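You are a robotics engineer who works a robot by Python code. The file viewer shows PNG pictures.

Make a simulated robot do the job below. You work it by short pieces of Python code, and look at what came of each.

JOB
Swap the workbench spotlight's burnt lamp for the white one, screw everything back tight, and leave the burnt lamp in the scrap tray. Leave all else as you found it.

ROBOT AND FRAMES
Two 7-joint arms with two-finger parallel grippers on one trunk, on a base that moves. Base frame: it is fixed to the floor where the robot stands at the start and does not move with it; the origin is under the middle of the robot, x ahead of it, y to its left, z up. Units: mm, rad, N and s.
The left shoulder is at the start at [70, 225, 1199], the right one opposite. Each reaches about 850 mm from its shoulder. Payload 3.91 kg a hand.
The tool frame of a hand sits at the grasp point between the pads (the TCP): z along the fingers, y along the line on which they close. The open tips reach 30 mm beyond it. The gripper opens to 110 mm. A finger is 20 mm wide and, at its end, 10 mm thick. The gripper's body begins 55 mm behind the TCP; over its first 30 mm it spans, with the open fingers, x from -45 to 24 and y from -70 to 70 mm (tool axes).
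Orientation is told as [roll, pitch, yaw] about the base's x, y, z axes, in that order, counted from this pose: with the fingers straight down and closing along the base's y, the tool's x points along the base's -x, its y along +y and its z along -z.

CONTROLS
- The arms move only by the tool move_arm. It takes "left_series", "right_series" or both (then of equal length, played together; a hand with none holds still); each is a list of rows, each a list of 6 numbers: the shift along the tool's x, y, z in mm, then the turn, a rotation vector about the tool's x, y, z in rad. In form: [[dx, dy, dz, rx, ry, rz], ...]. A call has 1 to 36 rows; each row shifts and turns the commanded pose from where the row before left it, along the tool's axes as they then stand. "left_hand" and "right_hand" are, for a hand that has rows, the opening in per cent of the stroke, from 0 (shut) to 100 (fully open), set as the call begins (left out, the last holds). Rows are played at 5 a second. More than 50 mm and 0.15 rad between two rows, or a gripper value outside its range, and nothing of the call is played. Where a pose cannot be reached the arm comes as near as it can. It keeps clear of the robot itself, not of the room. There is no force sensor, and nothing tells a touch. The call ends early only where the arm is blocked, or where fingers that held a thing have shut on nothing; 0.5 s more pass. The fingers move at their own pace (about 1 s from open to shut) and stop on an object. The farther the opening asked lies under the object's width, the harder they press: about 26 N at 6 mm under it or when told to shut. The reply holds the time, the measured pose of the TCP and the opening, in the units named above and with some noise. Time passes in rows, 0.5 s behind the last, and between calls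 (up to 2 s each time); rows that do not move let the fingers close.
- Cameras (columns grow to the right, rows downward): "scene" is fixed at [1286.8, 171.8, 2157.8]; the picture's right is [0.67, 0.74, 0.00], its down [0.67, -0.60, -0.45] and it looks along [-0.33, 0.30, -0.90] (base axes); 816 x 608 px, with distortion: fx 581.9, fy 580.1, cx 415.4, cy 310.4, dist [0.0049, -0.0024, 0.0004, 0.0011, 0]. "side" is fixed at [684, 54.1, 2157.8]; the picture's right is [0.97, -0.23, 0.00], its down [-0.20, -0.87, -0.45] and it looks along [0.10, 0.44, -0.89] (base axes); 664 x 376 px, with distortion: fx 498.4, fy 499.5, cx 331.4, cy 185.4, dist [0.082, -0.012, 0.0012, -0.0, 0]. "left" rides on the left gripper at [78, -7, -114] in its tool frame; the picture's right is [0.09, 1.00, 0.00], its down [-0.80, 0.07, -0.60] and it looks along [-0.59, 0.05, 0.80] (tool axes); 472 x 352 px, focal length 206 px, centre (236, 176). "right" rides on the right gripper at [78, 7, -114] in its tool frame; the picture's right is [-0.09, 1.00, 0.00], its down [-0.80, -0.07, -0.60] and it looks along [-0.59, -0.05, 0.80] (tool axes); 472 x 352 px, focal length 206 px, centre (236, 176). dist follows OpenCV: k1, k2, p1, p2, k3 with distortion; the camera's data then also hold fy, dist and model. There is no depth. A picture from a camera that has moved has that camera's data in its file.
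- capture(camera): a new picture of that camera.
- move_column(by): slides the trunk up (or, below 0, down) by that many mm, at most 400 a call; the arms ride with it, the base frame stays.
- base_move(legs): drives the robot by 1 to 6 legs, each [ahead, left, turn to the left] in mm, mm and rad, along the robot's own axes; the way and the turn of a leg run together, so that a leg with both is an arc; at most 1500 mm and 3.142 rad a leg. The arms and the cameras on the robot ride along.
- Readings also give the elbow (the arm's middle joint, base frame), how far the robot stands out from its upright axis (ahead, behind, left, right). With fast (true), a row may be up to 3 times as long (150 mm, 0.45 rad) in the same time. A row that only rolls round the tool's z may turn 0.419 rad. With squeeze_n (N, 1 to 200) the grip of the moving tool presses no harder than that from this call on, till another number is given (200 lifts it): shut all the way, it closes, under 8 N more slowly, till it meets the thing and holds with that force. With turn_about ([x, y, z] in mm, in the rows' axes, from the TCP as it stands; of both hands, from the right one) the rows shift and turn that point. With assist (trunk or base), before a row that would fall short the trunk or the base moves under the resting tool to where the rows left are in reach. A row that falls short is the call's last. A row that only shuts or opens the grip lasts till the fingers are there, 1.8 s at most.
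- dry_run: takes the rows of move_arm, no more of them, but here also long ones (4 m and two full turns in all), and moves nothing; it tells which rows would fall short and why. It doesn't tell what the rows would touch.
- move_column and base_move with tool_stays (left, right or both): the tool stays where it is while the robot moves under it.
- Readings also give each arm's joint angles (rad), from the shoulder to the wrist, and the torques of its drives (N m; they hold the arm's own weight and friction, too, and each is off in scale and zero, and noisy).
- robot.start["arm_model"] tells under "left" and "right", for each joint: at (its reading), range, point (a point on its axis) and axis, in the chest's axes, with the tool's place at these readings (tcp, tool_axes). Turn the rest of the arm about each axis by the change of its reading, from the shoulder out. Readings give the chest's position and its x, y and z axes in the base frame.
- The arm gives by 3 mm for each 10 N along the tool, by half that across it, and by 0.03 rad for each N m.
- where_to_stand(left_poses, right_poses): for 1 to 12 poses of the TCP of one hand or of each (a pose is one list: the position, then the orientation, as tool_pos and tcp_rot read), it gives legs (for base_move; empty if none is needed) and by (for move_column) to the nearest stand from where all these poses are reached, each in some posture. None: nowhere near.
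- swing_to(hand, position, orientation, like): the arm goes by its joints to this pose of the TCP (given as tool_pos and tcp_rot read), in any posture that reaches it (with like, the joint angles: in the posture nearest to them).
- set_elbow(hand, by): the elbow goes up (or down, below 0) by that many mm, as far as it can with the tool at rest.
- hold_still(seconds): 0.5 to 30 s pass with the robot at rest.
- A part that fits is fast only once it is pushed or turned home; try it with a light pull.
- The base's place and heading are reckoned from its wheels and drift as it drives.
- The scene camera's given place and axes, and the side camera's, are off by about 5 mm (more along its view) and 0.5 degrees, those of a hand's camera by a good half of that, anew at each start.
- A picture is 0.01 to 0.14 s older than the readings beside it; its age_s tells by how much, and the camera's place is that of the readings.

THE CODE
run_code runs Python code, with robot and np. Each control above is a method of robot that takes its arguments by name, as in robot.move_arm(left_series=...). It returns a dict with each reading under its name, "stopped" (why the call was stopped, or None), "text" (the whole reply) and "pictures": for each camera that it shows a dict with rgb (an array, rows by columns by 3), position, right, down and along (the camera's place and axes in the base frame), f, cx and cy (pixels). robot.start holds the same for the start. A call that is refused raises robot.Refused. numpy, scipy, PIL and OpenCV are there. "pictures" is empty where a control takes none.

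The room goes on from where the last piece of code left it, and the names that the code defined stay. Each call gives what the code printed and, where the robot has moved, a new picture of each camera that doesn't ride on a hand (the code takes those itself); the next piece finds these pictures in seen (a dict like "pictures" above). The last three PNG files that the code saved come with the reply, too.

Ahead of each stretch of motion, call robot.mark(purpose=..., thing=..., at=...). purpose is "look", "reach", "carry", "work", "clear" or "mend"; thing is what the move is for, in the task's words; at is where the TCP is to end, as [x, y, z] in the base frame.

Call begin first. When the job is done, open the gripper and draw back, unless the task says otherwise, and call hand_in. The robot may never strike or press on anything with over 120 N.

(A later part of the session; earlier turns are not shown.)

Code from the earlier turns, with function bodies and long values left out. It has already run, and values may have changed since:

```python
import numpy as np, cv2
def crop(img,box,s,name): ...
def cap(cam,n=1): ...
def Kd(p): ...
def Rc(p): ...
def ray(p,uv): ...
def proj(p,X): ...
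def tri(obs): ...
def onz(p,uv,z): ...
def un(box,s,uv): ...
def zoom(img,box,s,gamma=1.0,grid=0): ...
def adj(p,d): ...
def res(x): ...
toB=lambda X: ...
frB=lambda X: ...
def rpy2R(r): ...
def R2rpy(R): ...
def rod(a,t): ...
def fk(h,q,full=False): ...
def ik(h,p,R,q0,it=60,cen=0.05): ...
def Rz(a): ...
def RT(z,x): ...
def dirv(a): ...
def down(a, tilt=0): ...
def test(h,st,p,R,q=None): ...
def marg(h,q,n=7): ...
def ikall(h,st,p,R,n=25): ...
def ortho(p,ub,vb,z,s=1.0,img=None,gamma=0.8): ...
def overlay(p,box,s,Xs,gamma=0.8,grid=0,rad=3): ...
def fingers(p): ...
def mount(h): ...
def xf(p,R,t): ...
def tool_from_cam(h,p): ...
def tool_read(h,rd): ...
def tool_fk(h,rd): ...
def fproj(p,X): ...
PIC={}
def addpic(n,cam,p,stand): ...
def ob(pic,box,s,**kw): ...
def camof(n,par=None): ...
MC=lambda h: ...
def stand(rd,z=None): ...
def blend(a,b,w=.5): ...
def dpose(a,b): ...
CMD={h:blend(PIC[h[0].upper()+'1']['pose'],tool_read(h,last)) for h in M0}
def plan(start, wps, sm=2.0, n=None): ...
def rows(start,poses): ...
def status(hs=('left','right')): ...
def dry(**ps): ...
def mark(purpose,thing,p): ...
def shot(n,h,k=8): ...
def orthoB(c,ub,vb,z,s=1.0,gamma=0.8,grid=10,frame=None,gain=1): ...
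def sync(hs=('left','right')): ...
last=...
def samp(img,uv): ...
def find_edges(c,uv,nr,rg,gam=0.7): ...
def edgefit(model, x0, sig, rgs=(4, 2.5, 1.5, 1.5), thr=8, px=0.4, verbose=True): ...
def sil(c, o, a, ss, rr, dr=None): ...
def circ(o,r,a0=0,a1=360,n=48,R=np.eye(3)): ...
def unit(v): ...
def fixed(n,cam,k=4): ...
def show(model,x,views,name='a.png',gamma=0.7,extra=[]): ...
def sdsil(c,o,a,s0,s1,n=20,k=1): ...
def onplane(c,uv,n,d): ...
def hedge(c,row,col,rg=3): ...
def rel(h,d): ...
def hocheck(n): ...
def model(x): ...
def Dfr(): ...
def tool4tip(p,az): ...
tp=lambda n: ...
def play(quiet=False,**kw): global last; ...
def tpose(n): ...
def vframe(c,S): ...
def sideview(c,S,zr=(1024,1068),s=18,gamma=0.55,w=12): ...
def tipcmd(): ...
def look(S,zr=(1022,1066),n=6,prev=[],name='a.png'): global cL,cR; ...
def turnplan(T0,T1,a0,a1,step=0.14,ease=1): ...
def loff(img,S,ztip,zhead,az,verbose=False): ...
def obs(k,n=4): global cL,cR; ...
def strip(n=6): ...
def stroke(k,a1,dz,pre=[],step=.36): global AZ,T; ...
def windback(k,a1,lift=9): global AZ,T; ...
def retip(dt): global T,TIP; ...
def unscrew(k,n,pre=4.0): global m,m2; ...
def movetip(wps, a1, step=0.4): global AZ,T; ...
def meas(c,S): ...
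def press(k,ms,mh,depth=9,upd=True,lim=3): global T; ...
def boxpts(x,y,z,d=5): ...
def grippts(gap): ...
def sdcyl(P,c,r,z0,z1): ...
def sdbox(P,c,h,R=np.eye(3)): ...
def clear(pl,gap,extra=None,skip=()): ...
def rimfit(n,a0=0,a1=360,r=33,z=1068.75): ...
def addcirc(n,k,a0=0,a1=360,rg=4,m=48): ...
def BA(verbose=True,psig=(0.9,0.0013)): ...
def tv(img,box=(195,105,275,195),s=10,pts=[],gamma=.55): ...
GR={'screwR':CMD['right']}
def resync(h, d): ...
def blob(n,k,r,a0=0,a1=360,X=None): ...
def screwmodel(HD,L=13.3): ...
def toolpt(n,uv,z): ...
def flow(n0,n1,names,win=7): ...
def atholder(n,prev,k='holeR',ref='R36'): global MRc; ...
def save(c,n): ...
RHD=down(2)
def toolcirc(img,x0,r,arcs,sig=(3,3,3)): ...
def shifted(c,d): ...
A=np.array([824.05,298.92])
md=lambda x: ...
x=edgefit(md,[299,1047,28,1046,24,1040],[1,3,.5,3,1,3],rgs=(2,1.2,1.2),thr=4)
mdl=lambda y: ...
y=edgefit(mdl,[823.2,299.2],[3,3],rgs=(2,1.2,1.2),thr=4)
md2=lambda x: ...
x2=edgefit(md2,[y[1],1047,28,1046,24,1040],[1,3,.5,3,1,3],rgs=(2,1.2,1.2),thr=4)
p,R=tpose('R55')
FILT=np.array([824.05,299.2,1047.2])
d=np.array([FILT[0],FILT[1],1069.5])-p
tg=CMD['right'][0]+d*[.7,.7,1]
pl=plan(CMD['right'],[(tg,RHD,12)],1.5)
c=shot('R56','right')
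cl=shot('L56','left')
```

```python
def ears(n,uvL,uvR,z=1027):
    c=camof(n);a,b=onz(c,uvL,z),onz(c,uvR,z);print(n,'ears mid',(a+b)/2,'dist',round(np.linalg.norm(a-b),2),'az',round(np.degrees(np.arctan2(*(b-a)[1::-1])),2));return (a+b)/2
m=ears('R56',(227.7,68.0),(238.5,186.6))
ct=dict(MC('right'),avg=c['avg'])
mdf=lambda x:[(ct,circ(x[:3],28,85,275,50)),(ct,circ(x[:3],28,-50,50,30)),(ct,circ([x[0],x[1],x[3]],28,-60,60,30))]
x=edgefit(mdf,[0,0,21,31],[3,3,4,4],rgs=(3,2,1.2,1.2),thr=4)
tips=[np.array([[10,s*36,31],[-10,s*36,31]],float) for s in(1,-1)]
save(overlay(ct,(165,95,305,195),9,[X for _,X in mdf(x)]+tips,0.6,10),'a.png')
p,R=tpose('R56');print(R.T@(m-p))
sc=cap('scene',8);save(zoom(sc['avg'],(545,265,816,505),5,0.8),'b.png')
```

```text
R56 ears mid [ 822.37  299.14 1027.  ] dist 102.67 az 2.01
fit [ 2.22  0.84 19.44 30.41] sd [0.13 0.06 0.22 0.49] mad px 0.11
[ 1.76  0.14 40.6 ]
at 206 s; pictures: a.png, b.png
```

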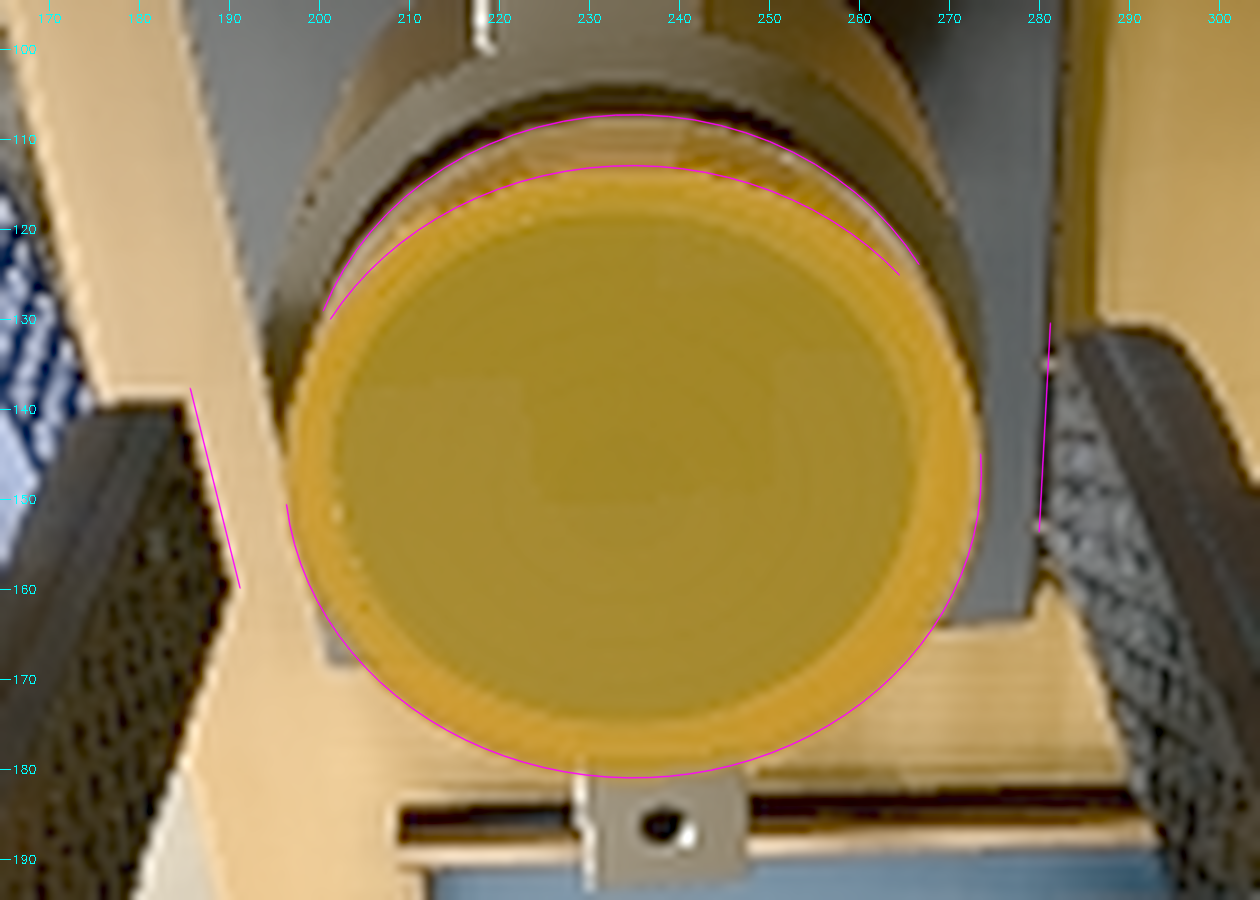

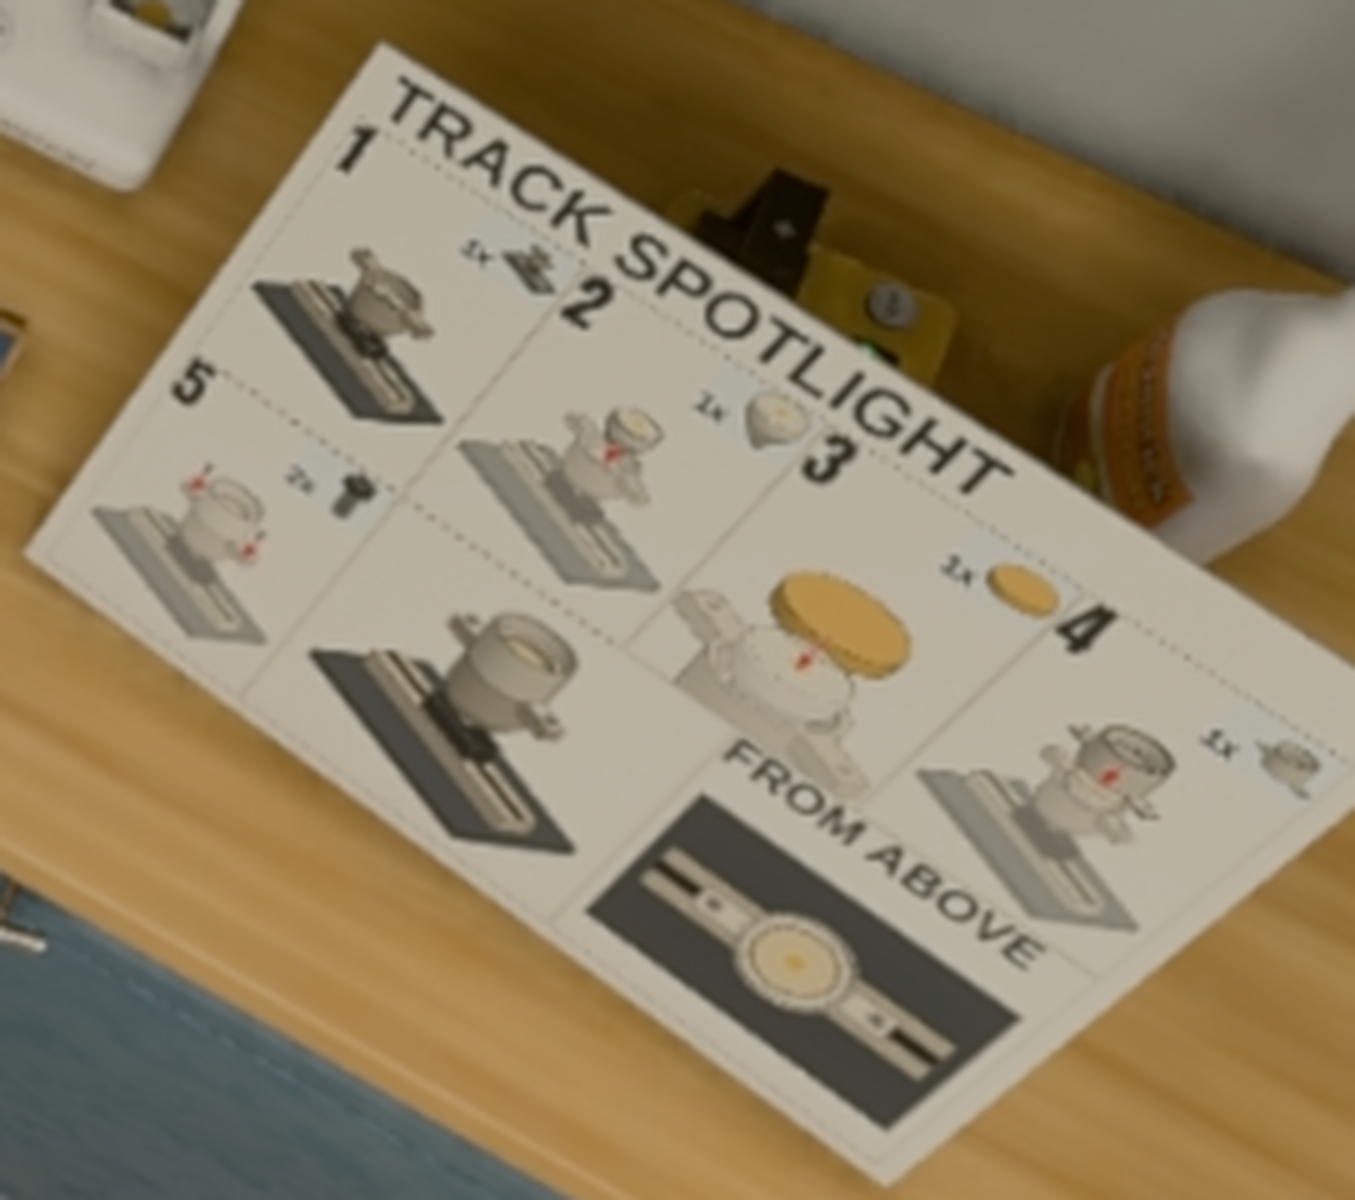

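```python
GR['filter']=CMD['right']
play(right=[CMD['right']],right_gap=0,squeeze_n=14)
c=shot('R57','right')
ct=dict(MC('right'),avg=c['avg']);x=edgefit(mdf,[2,0,19.5,30.5],[3,3,4,4],rgs=(2,1.2,1.2),thr=4)
if 52<last['right_finger_gap']<58:
    mark('carry','amber filter to the blue tray',(1012,308,954))
    play(right=plan(CMD['right'],[(CMD['right'][0]+[0,0,12],None,5),(CMD['right'][0]+[0,0,32],None,14)],1.5))
    c=shot('R58','right');cl=shot('L58','left')
    ct=dict(MC('right'),avg=c['avg']);x=edgefit(mdf,[2,0,19.5,30.5],[3,3,4,4],rgs=(2,1.2,1.2),thr=4)
save(zoom(c['avg'],(165,50,305,200),7,0.7,10),'a.png');save(zoom(cl['avg'],(85,100,165,180),12,0.6,10),'b.png')
```

```text
right cmd [ 822.76  301.62 1069.39] read-cmd [ 0.11 -3.45 -0.99  3.96  1.15  4.11] gap 56.5 
   q [ 2.04  0.34 -1.99  1.9  -1.19  0.34 -1.99] tau [11.22  2.45  4.46 -3.59 -0.02 -0.35 -0.06] elbow [1042.  120. 1423.] chest z 1298.5
   [' [5.061, -1.047]']
R57 cam-cmd [ 0.84 -4.57 -1.29  3.88 -0.16  6.5 ] read-cmd [ 0.11 -3.45 -0.99  3.96  1.15  4.11]
fit [ 1.62  0.25 18.41 29.15] sd [0.14 0.06 0.23 0.48] mad px 0.17
right cmd [ 822.76  301.62 1101.39] read-cmd [ 0.71 -1.44 -0.49  1.96  1.07  5.11] gap 56.5 
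   q [ 2.1   0.35 -1.95  1.89 -1.24  0.41 -2.  ] tau [10.85  1.83  4.68 -4.81 -0.22 -0.19 -0.12] elbow [1042.  113. 1439.] chest z 1298.5
   [' [5.061, -1.047]']
R58 cam-cmd [ 0.74 -1.06 -0.57  4.09  2.02  3.65] read-cmd [ 0.71 -1.44 -0.49  1.96  1.07  5.11]
L58 cam-cmd [-0.56  0.42 -0.95 -3.46  0.27  0.43] read-cmd [-0.21  0.18  0.69 -5.59 -0.87  0.16]
fit [ 1.68  0.21 18.55 28.77] sd [0.14 0.07 0.23 0.49] mad px 0.2
at 209 s; pictures: scene, side, a.png, b.png
```

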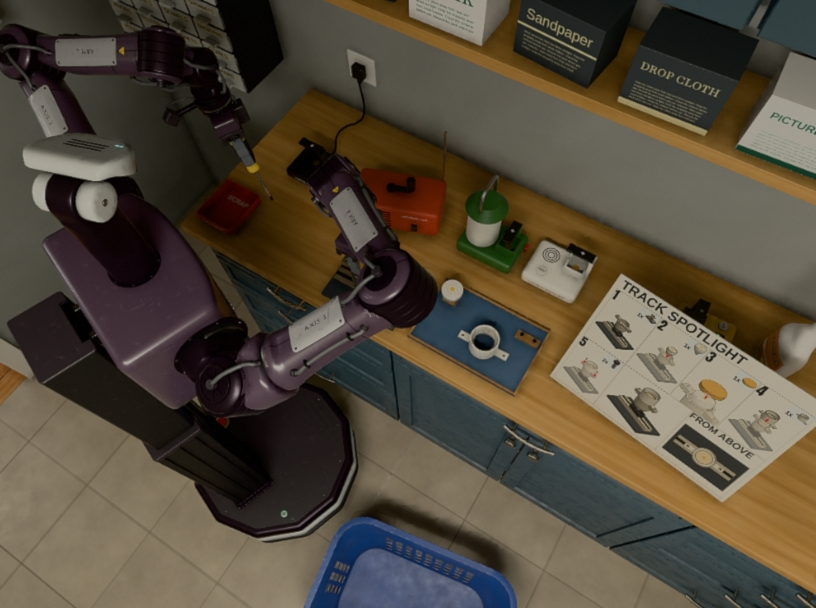

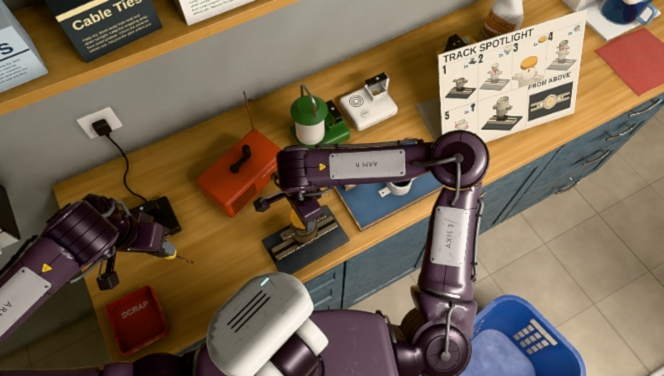

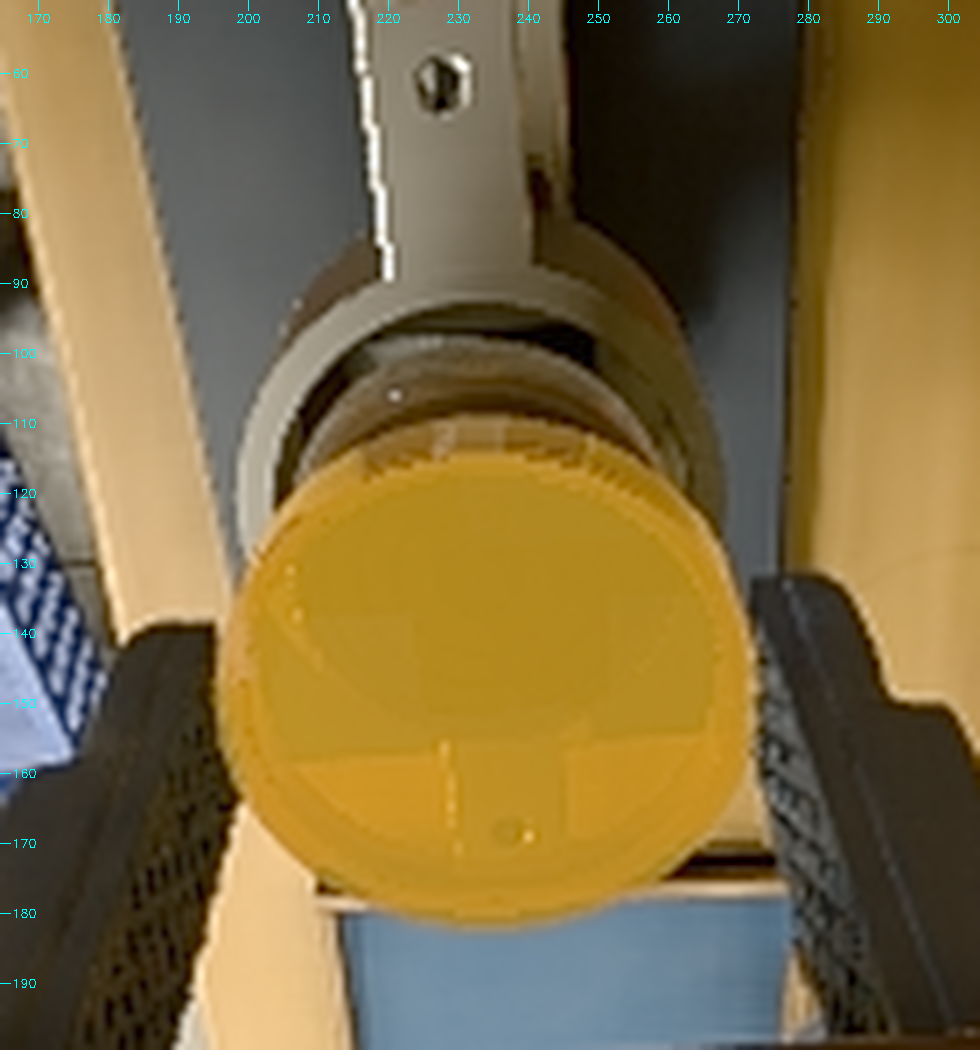

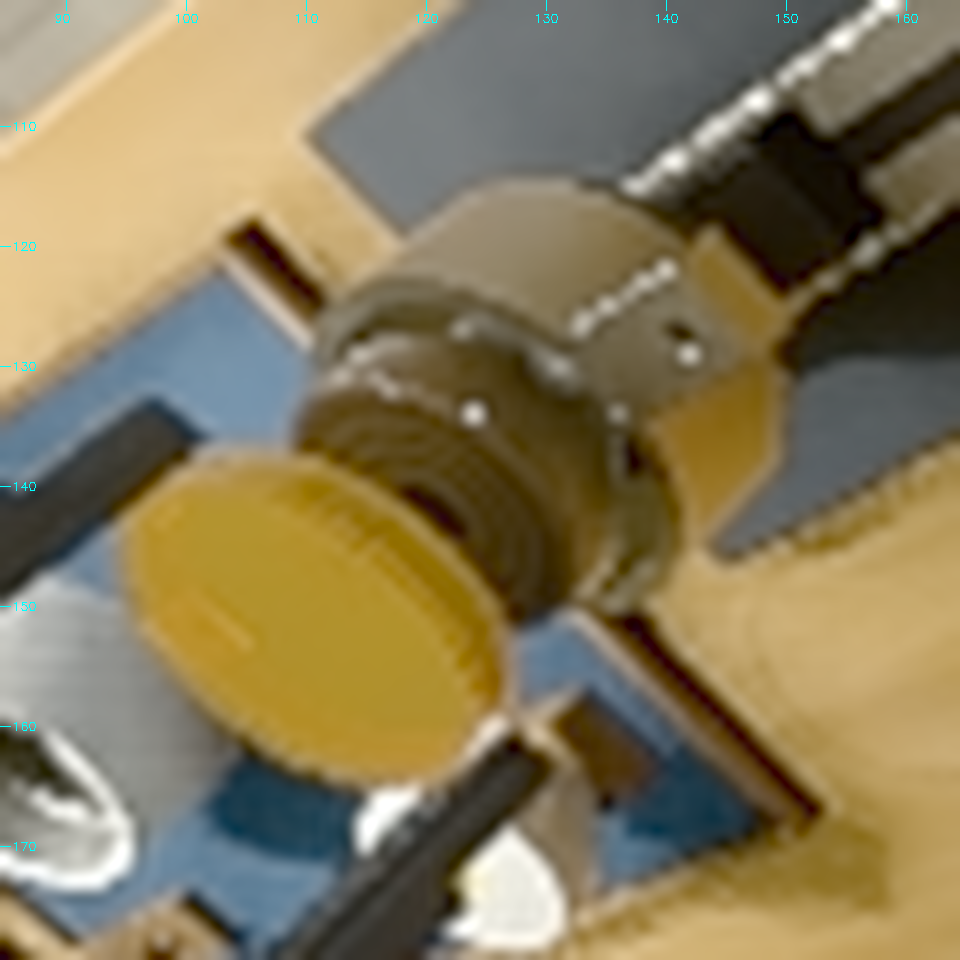

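```python
def filtfit(n,x0=(0,0.2,22,32.5),r=28.75):
    ct=dict(MC('right'),avg=PIC[n]['p']['avg'])
    md=lambda x:[(ct,circ(x[:3],r,115,245,40)),(ct,circ(x[:3],r,-50,50,30)),(ct,circ([x[0],x[1],x[3]],r,-60,60,30))]
    print(n,end=' ');return edgefit(md,x0,[3,3,4,4],rgs=(2,1.2,1.2),thr=4)
for n in('R56','R57','R58'): filtfit(n)
FP=np.array([1014.,306.,954.])
pl=plan(CMD['right'],[((880,303,1104),RHD,30),((985,305,1070),RHD,42),((FP[0],FP[1],1005),RHD,35),((FP[0],FP[1],964),RHD,18)],2.0)
print(len(pl));clear(pl,57,extra=circ([0,0,33],29));clear([(FP,RHD)],70,extra=circ([0,0,33],29));dry(right=pl)
```

```text
R56 fit [ 0.18  0.59 23.03 34.36] sd [0.15 0.07 0.25 0.54] mad px 0.11
R57 fit [-0.52  0.19 22.11 33.27] sd [0.16 0.08 0.26 0.54] mad px 0.15
R58 fit [-0.38  0.05 22.11 32.62] sd [0.16 0.09 0.26 0.54] mad px 0.2
11
clear {'body': (39.7, 2), 'hood': (16.1, 2), 'ears': (27.7, 3), 'lamp': (11.0, 10), 'bench': (17.0, 10), 'tray': (9.7, 10)}
clear {'ears': (37.3, 0), 'lamp': (4.5, 0), 'bench': (7.0, 0), 'tray': (-0.3, 0)}
dry 11 every row is in reach
at 209 s; pictures: scene, side
```

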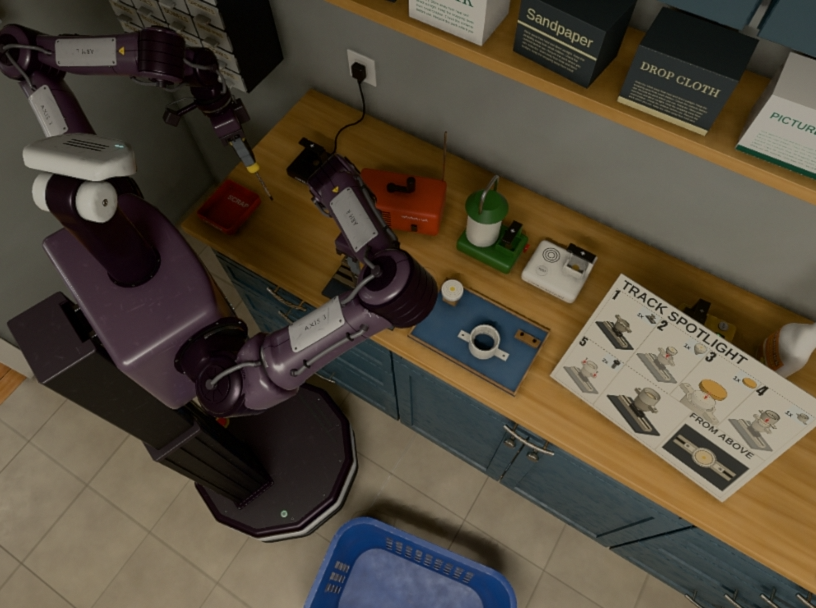

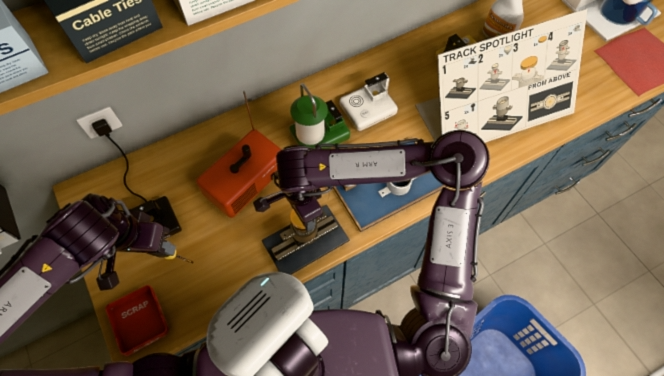

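```python
FP=np.array([1021.,308.,954.]);RFP=down(-16)
pl=plan(CMD['right'],[((880,303,1104),down(-3),30),((990,307,1070),down(-13),42),((FP[0],FP[1],1005),RFP,35),((FP[0],FP[1],966),RFP,18)],2.0)
clear(pl,57,extra=circ([0,0,33],29));clear([(FP,RFP)],68,extra=circ([0,0,33],29));r=dry(right=pl)
if 'every row' in r['text']:
    mark('carry','amber filter to the blue tray',FP)
    play(right=pl)
    c=shot('R59','right');cl=shot('L59','left')
    save(zoom(c['avg'],(100,0,472,260),4,0.7,20),'a.png');save(zoom(cl['avg'],(100,110,155,165),20,0.55,5),'b.png')
```

```text
clear {'body': (39.8, 2), 'hood': (16.3, 2), 'ears': (28.3, 3), 'lamp': (13.9, 9), 'bench': (19.0, 10), 'tray': (11.7, 10)}
clear {'lamp': (10.7, 0), 'bench': (7.0, 0), 'tray': (-0.3, 0)}
dry 11 every row is in reach
right cmd [1021.  308.  966.] read-cmd [ 2.68 -0.89  1.3   3.03 -3.98  4.28] gap 56.5 
   q [ 1.86  0.7  -2.21  1.68 -1.1   0.17 -2.25] tau [12.23 -0.6   4.78 -2.8  -0.17 -0.2  -0.08] elbow [1124.   63. 1358.] chest z 1300.2
   [' [5.411, -0.873]']
R59 cam-cmd [ 1.78 -0.85  0.33  2.45 -4.03  1.45] read-cmd [ 2.68 -0.89  1.3   3.03 -3.98  4.28]
L59 cam-cmd [-0.85  0.4   1.32 -4.04  0.1  -0.7 ] read-cmd [-0.19 -0.45  0.39 -4.47  0.77  0.42]
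at 212 s; pictures: scene, side, a.png, b.png
```

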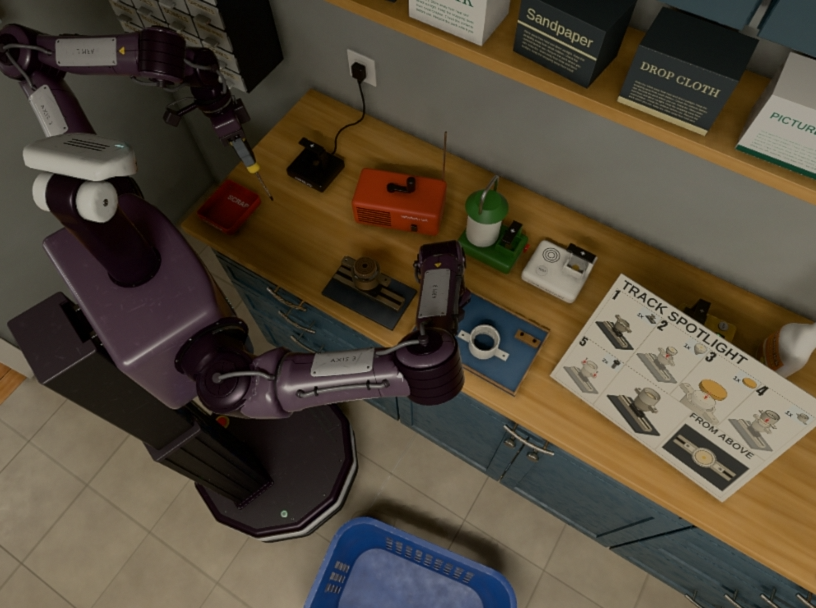

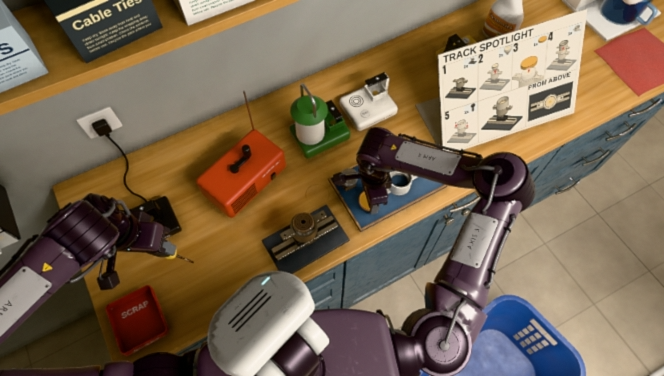

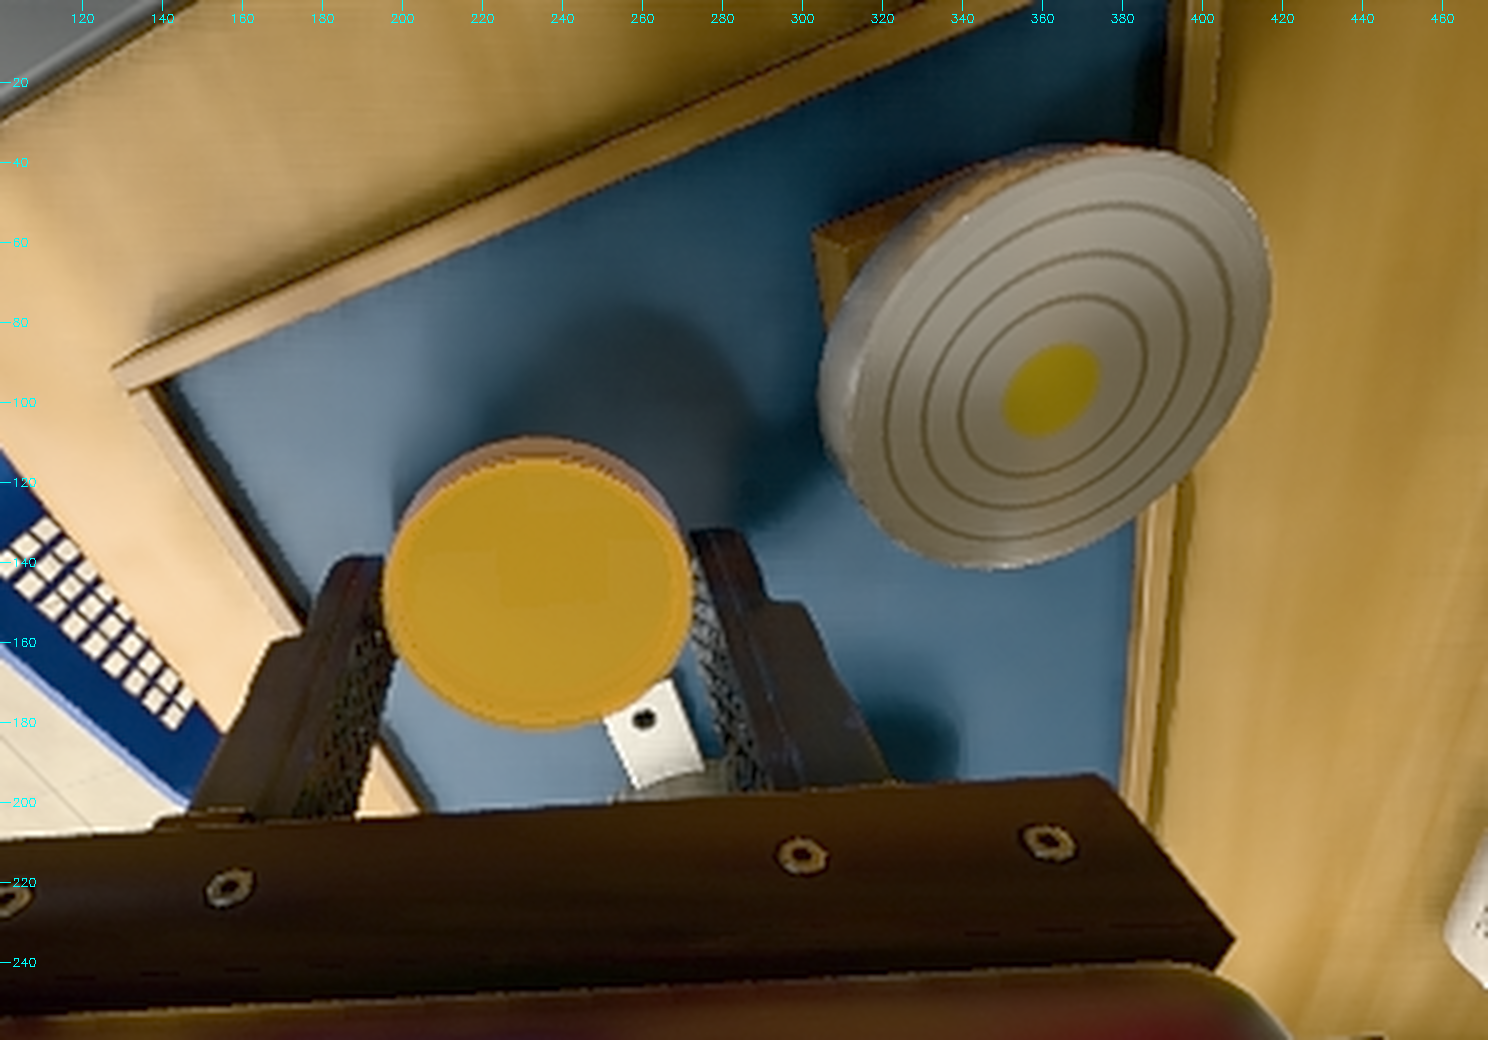

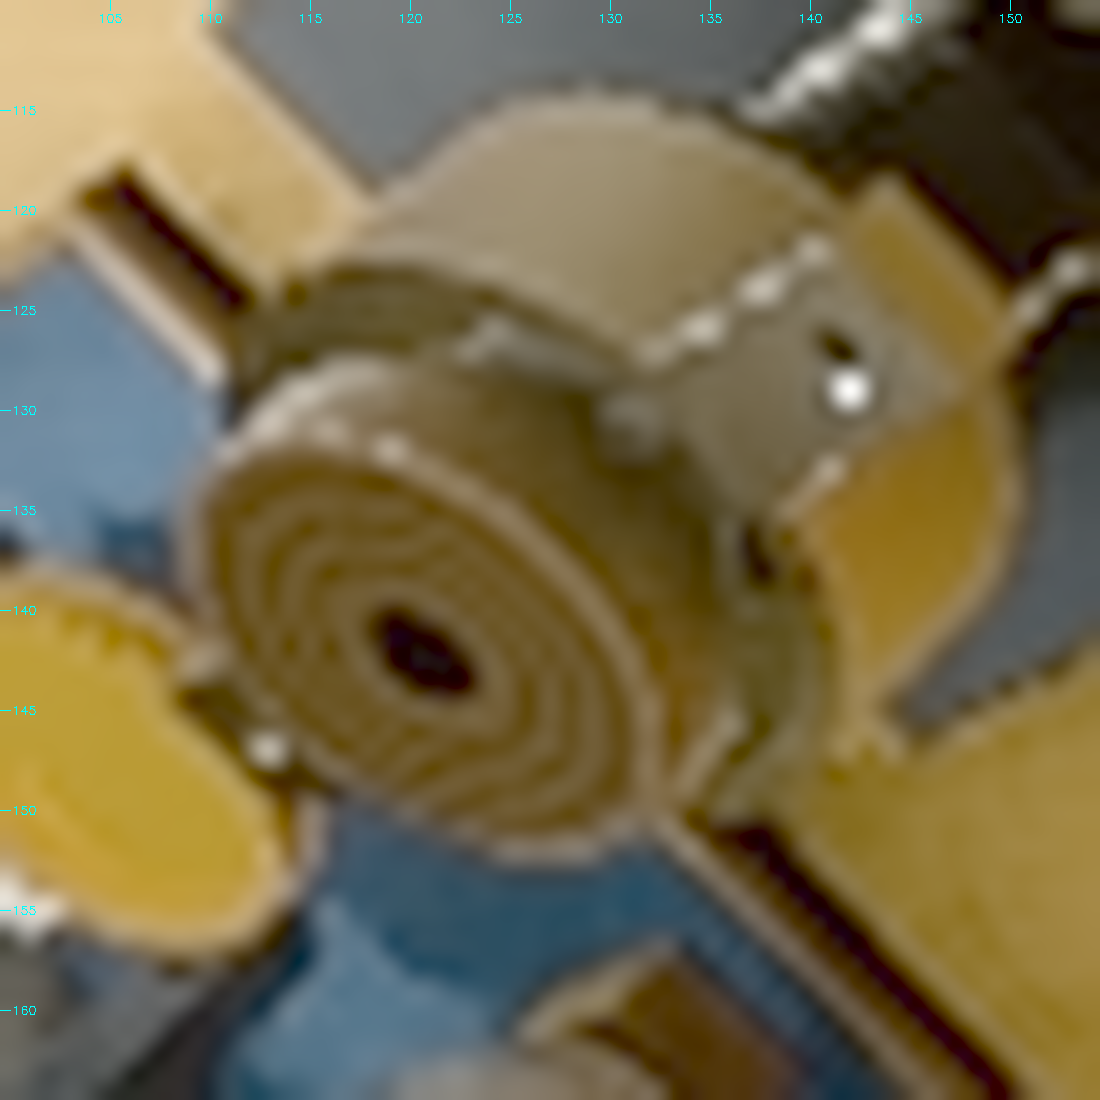

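```python
play(right=plan(CMD['right'],[((FP[0]-1,FP[1],952.9),RFP,6)],1.5))
c=shot('R60','right');filtfit('R60');GR['filterpark']=CMD['right']
mark('clear','amber filter',(FP[0],FP[1],1010))
play(right=[CMD['right']],right_gap=68,quiet=True)
c=shot('R61','right');filtfit('R61')
save(np.hstack([zoom(PIC[n]['p']['avg'],(170,80,300,200),6,0.7,20) for n in('R60','R61')]),'a.png')
pl=plan(CMD['right'],[((FP[0]-1,FP[1],1005),RFP,25),((985,307,1075),down(-12),42),((880,303,1104),down(-2),42),((822.7,301.4,1096),RHD,30)],2.0)
m=clear(pl[1:],68);r=dry(right=pl)
if 'every row' in r['text'] and m>8:
    mark('reach','burnt lamp',(822.7,301.4,1062))
    play(right=pl)
    c=shot('R62','right');cl=shot('L62','left')
    save(zoom(c['avg'],(185,40,285,185),9,0.6,10),'b.png')
```

```text
right cmd [1020.   308.   952.9] read-cmd [ 3.41 -0.4   0.3   3.03 -3.98  4.28] gap 56.5 
   q [ 1.83  0.69 -2.22  1.66 -1.07  0.15 -2.25] tau [12.64  0.43  4.71 -1.92  0.   -0.32 -0.06] elbow [1120.   67. 1348.] chest z 1300.2
   [' [5.411, -0.873]']
R60 cam-cmd [ 0.22 -1.08  1.21  3.84 -4.37  3.84] read-cmd [ 3.41 -0.4   0.3   3.03 -3.98  4.28]
R60 fit [-0.66  0.14 22.59 33.63] sd [0.13 0.07 0.22 0.47] mad px 0.11
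R61 cam-cmd [ 0.36 -0.94  1.12  2.94 -4.06  3.55] read-cmd [ 3.66 -0.26  0.2   3.03 -3.98  4.28]
R61 fit [-0.47  0.09 22.77 33.1 ] sd [0.14 0.07 0.22 0.5 ] mad px 0.13
clear {'body': (39.0, 9), 'hood': (15.1, 9), 'lamp': (10.1, 0), 'bench': (31.8, 0), 'tray': (24.5, 0)}
dry 11 every row is in reach
right cmd [ 822.7  301.4 1096. ] read-cmd [ 3.37  0.52  0.9  -3.89 -3.14  0.11] gap 68.3 
   q [ 2.09  0.35 -1.96  1.88 -1.23  0.4  -2.  ] tau [11.86  2.6   4.7  -4.25 -0.22 -0.17 -0.15] elbow [1040.  114. 1437.] chest z 1299.0
   [' [5.061, -1.047]']
R62 cam-cmd [ 1.33 -0.81  0.04 -2.99 -1.69  0.17] read-cmd [ 3.37  0.52  0.9  -3.89 -3.14  0.11]
L62 cam-cmd [-1.35 -0.16  0.33 -4.18 -0.18 -0.13] read-cmd [-0.09 -0.48  0.59 -5.59 -0.87  0.16]
at 218 s; pictures: scene, side, a.png, b.png
```

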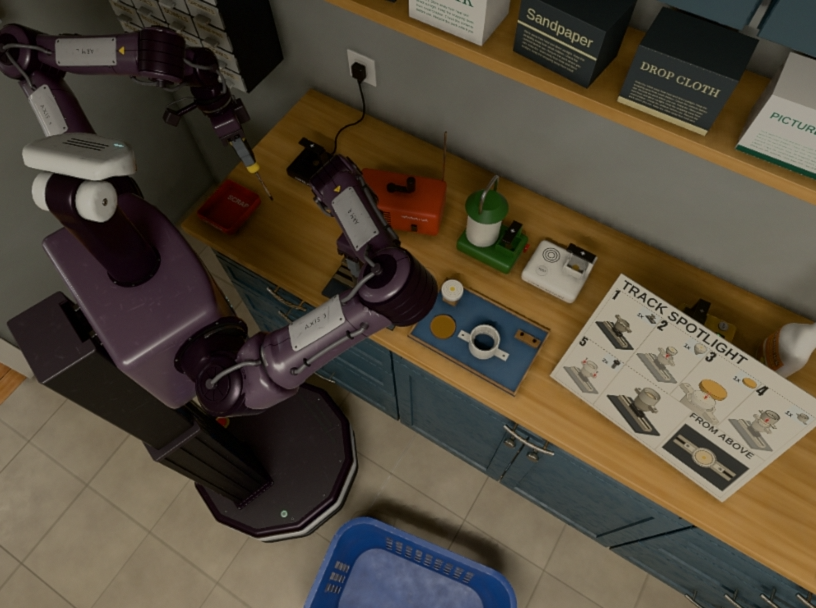

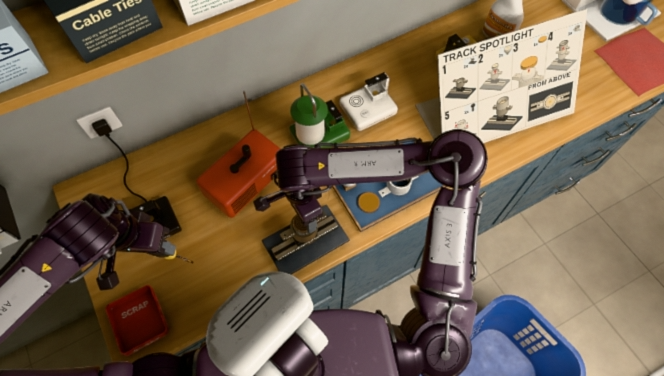

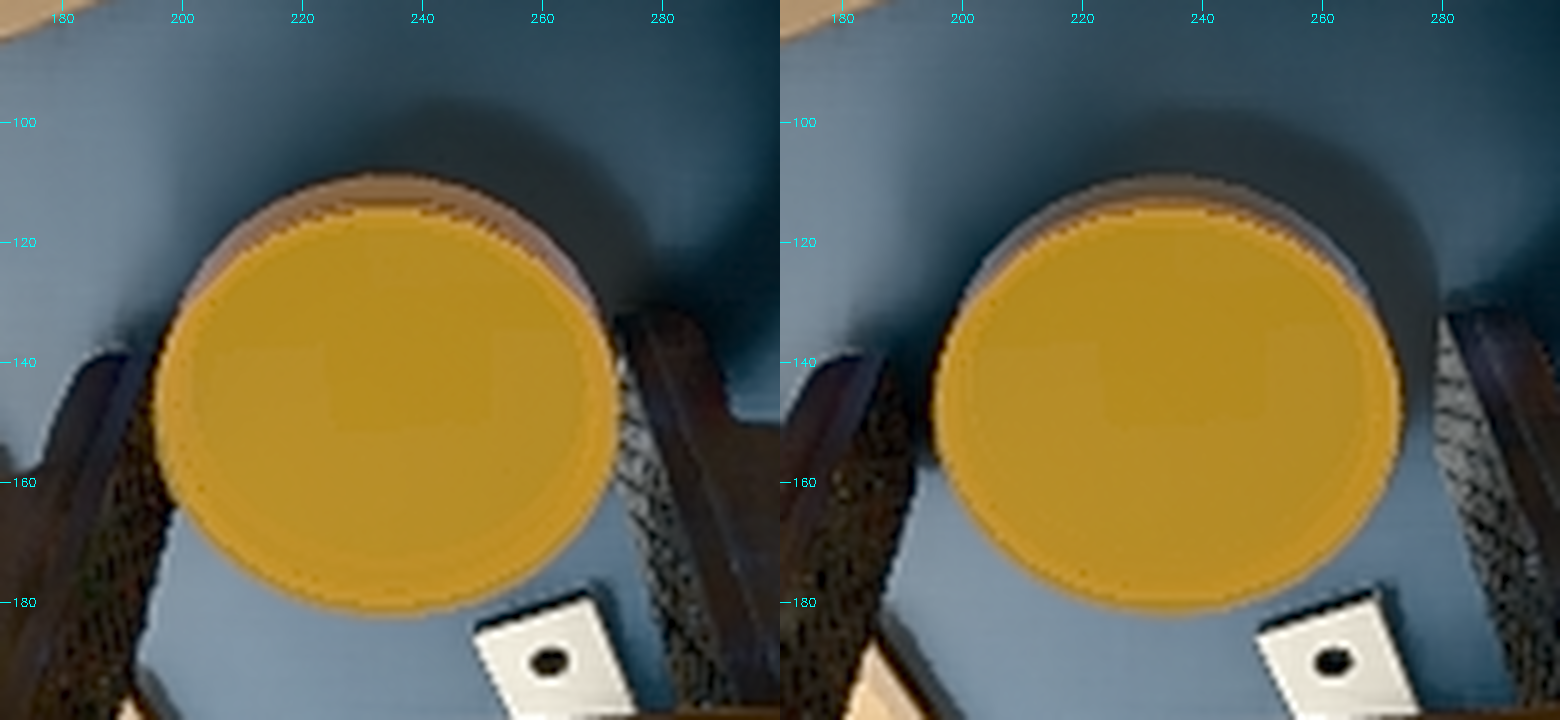

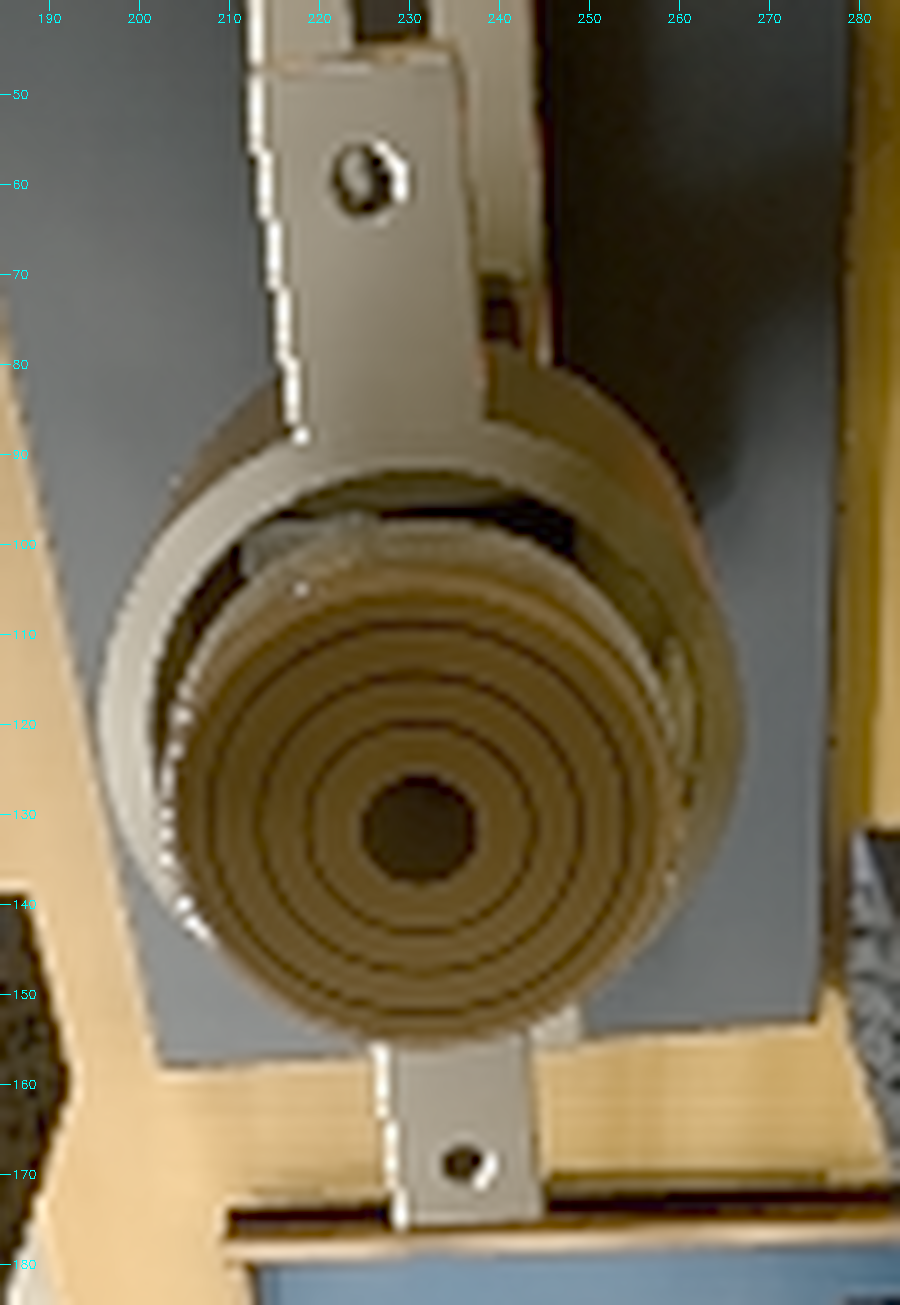

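```python
from scipy.ndimage import map_coordinates
def gray(c):
    if 'gr' not in c: c['gr']=np.log(np.clip(np.asarray(c['avg'],np.float32).mean(2),1,255)+8)
    return c['gr']
def radial(c,o,rs,a0=0,a1=360,R=np.eye(3)):
    g=gray(c);return np.array([map_coordinates(g,fproj(c,circ(o,r,a0,a1,90,R))[:,::-1].T,order=1) for r in rs])
cs=[camof(n) for n in('R59','R60','R61')]
mdw=lambda x:[(c,circ(x[:3],x[3],0,360,40)) for c in cs[:1]]
xw=edgefit(mdw,[*onz(cs[0],(362.3,97),974.3),5],[2,2,.01,1])
rs=np.arange(2,27,.25);pr=radial(cs[0],xw[:3],rs).mean(1)
from scipy.signal import find_peaks
print('white rings',rs[find_peaks(-pr,prominence=.03)[0]])
c=camof('R62');m=ears('R62',(225.4,59.6),(236.6,168.9))
for z in(1043,1045,1047):
    xb=edgefit(lambda x:[(c,circ(x[:3],x[3],0,360,40))],[*onz(c,(231,131.6),z),5],[2,2,.01,1])
    pr=radial(c,xb[:3],rs).mean(1);print(z,'burnt rings',rs[find_peaks(-pr,prominence=.03)[0]])
save(overlay(cs[0],(295,25,425,150),8,[circ(xw[:3],r) for r in(5,24,25)]+[circ(xw[:3]-[0,0,12],25,150,330)],0.6,10),'a.png')
save(zoom(cs[2]['avg'],(290,0,472,190),6,0.6,10),'b.png')
```

```text
fit [1000.76  383.24  974.3     5.46] sd [0.06 0.06 0.01 0.05] mad px 0.0
white rings [10.5  15.   19.75]
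R62 ears mid [ 822.5   298.97 1027.  ] dist 103.33 az 2.28
fit [ 823.67  298.49 1043.      5.64] sd [0.09 0.09 0.01 0.06] mad px 0.09
1043 burnt rings [ 4.5   8.   10.75 15.25 20.   22.25]
fit [ 822.74  298.59 1045.      5.58] sd [0.09 0.09 0.01 0.06] mad px 0.09
1045 burnt rings [ 4.5   7.75 10.75 15.25 19.75 22.  ]
fit [ 821.81  298.68 1047.      5.51] sd [0.09 0.08 0.01 0.06] mad px 0.09
1047 burnt rings [ 4.5   7.75 10.5  15.   19.5  21.75]
at 218 s; pictures: a.png, b.png
```

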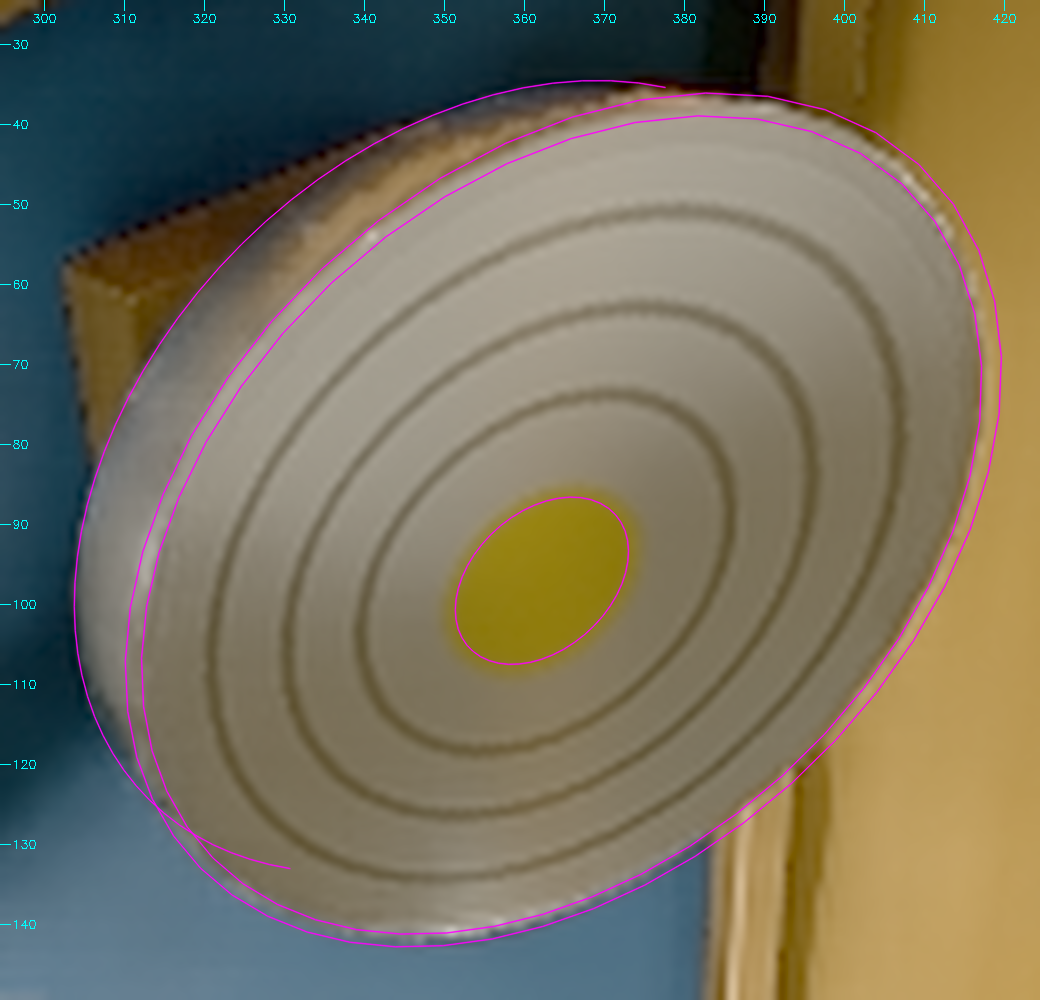

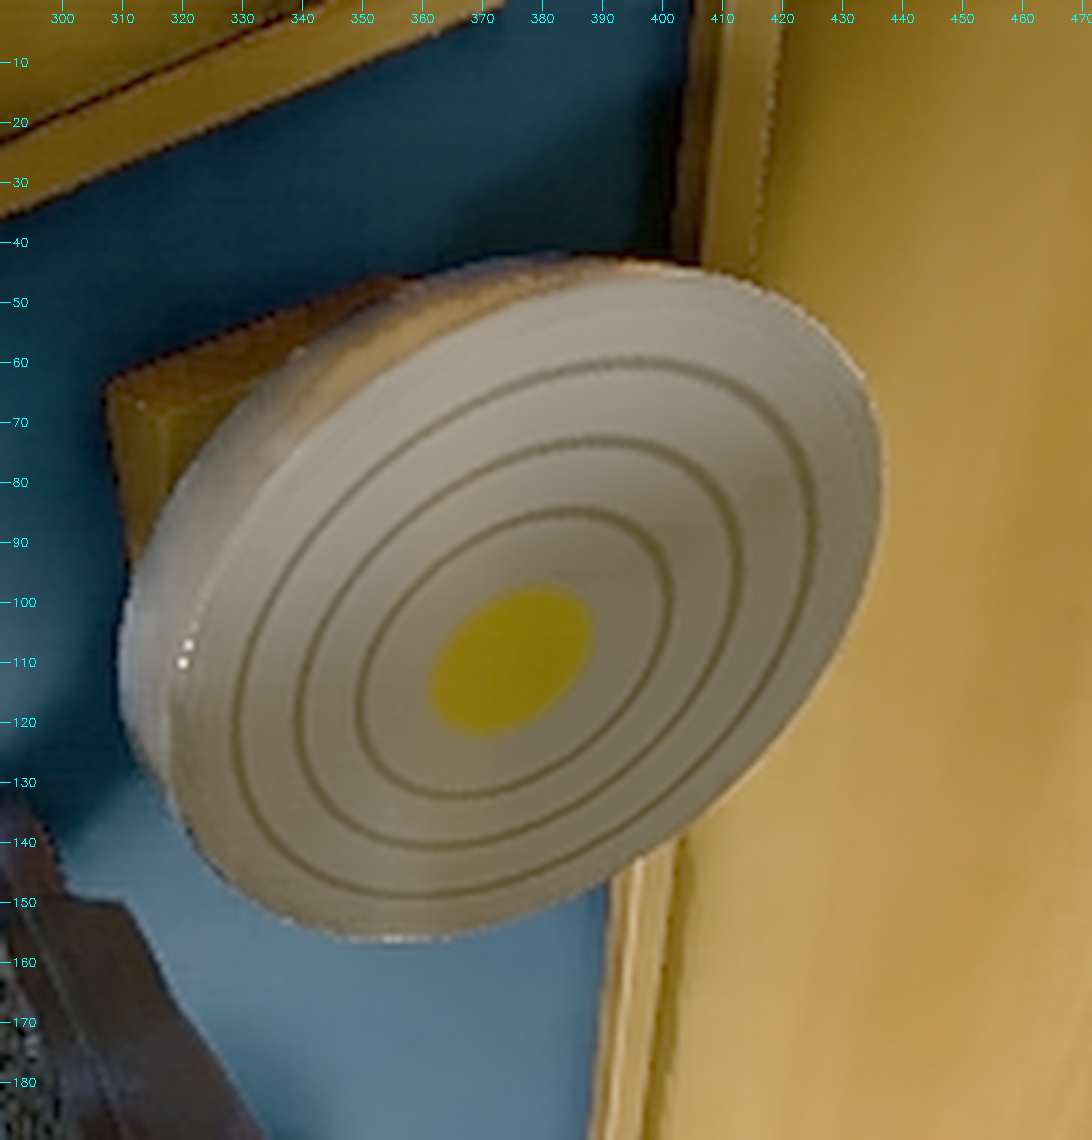

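```python
st=stand(last);print(st)
am=robot.start['arm_model']['right'];print([j['range'] for j in am['joints']] if 'joints' in am else am)
qn=np.array(last['right_joint angles'])
```

```text
(np.float64(641.374990971628), np.float64(-85.68903638239843), np.float64(70.88651123367605), np.float64(1299.0))
{'at': [2.6522, -0.13404, -2.17241, 1.48126, -0.84544, 1.12661, -2.99987], 'range': [[-1.15192, 2.96706], [-0.40143, 2.56563], [-2.56563, 2.56563], [0.03491, 2.51327], [-1.46608, 1.46608], [-2.00713, 2.00713], [-3.00197, 3.00197]], 'point': [[67.1, -157.3, 0.0], [67.1, -227.3, -0.1], [108.9, -215.5, 78.8], [215.2, -171.4, 255.5], [362.8, 65.3, 193.6], [430.0, 74.9, 161.6], [430.2, 75.1, 106.6]], 'axis': [[0.0, -1.0, -0.002], [0.8837, 0.0009, -0.468], [0.4638, 0.132, 0.876], [-0.764, 0.5603, 0.3201], [0.4218, 0.0583, 0.9048], [-0.1415, 0.9899, 0.0022], [0.0039, 0.0027, -1.0]], 'slides': [False, False, False, False, False, False, False], 'tcp': [430.7, 75.4, -28.4], 'tool_axes': [[-1.0, -0.0002, -0.0039], [-0.0002, 1.0, 0.0027], [0.0039, 0.0027, -1.0]]}
at 218 s; pictures: none, as the robot has not moved
```

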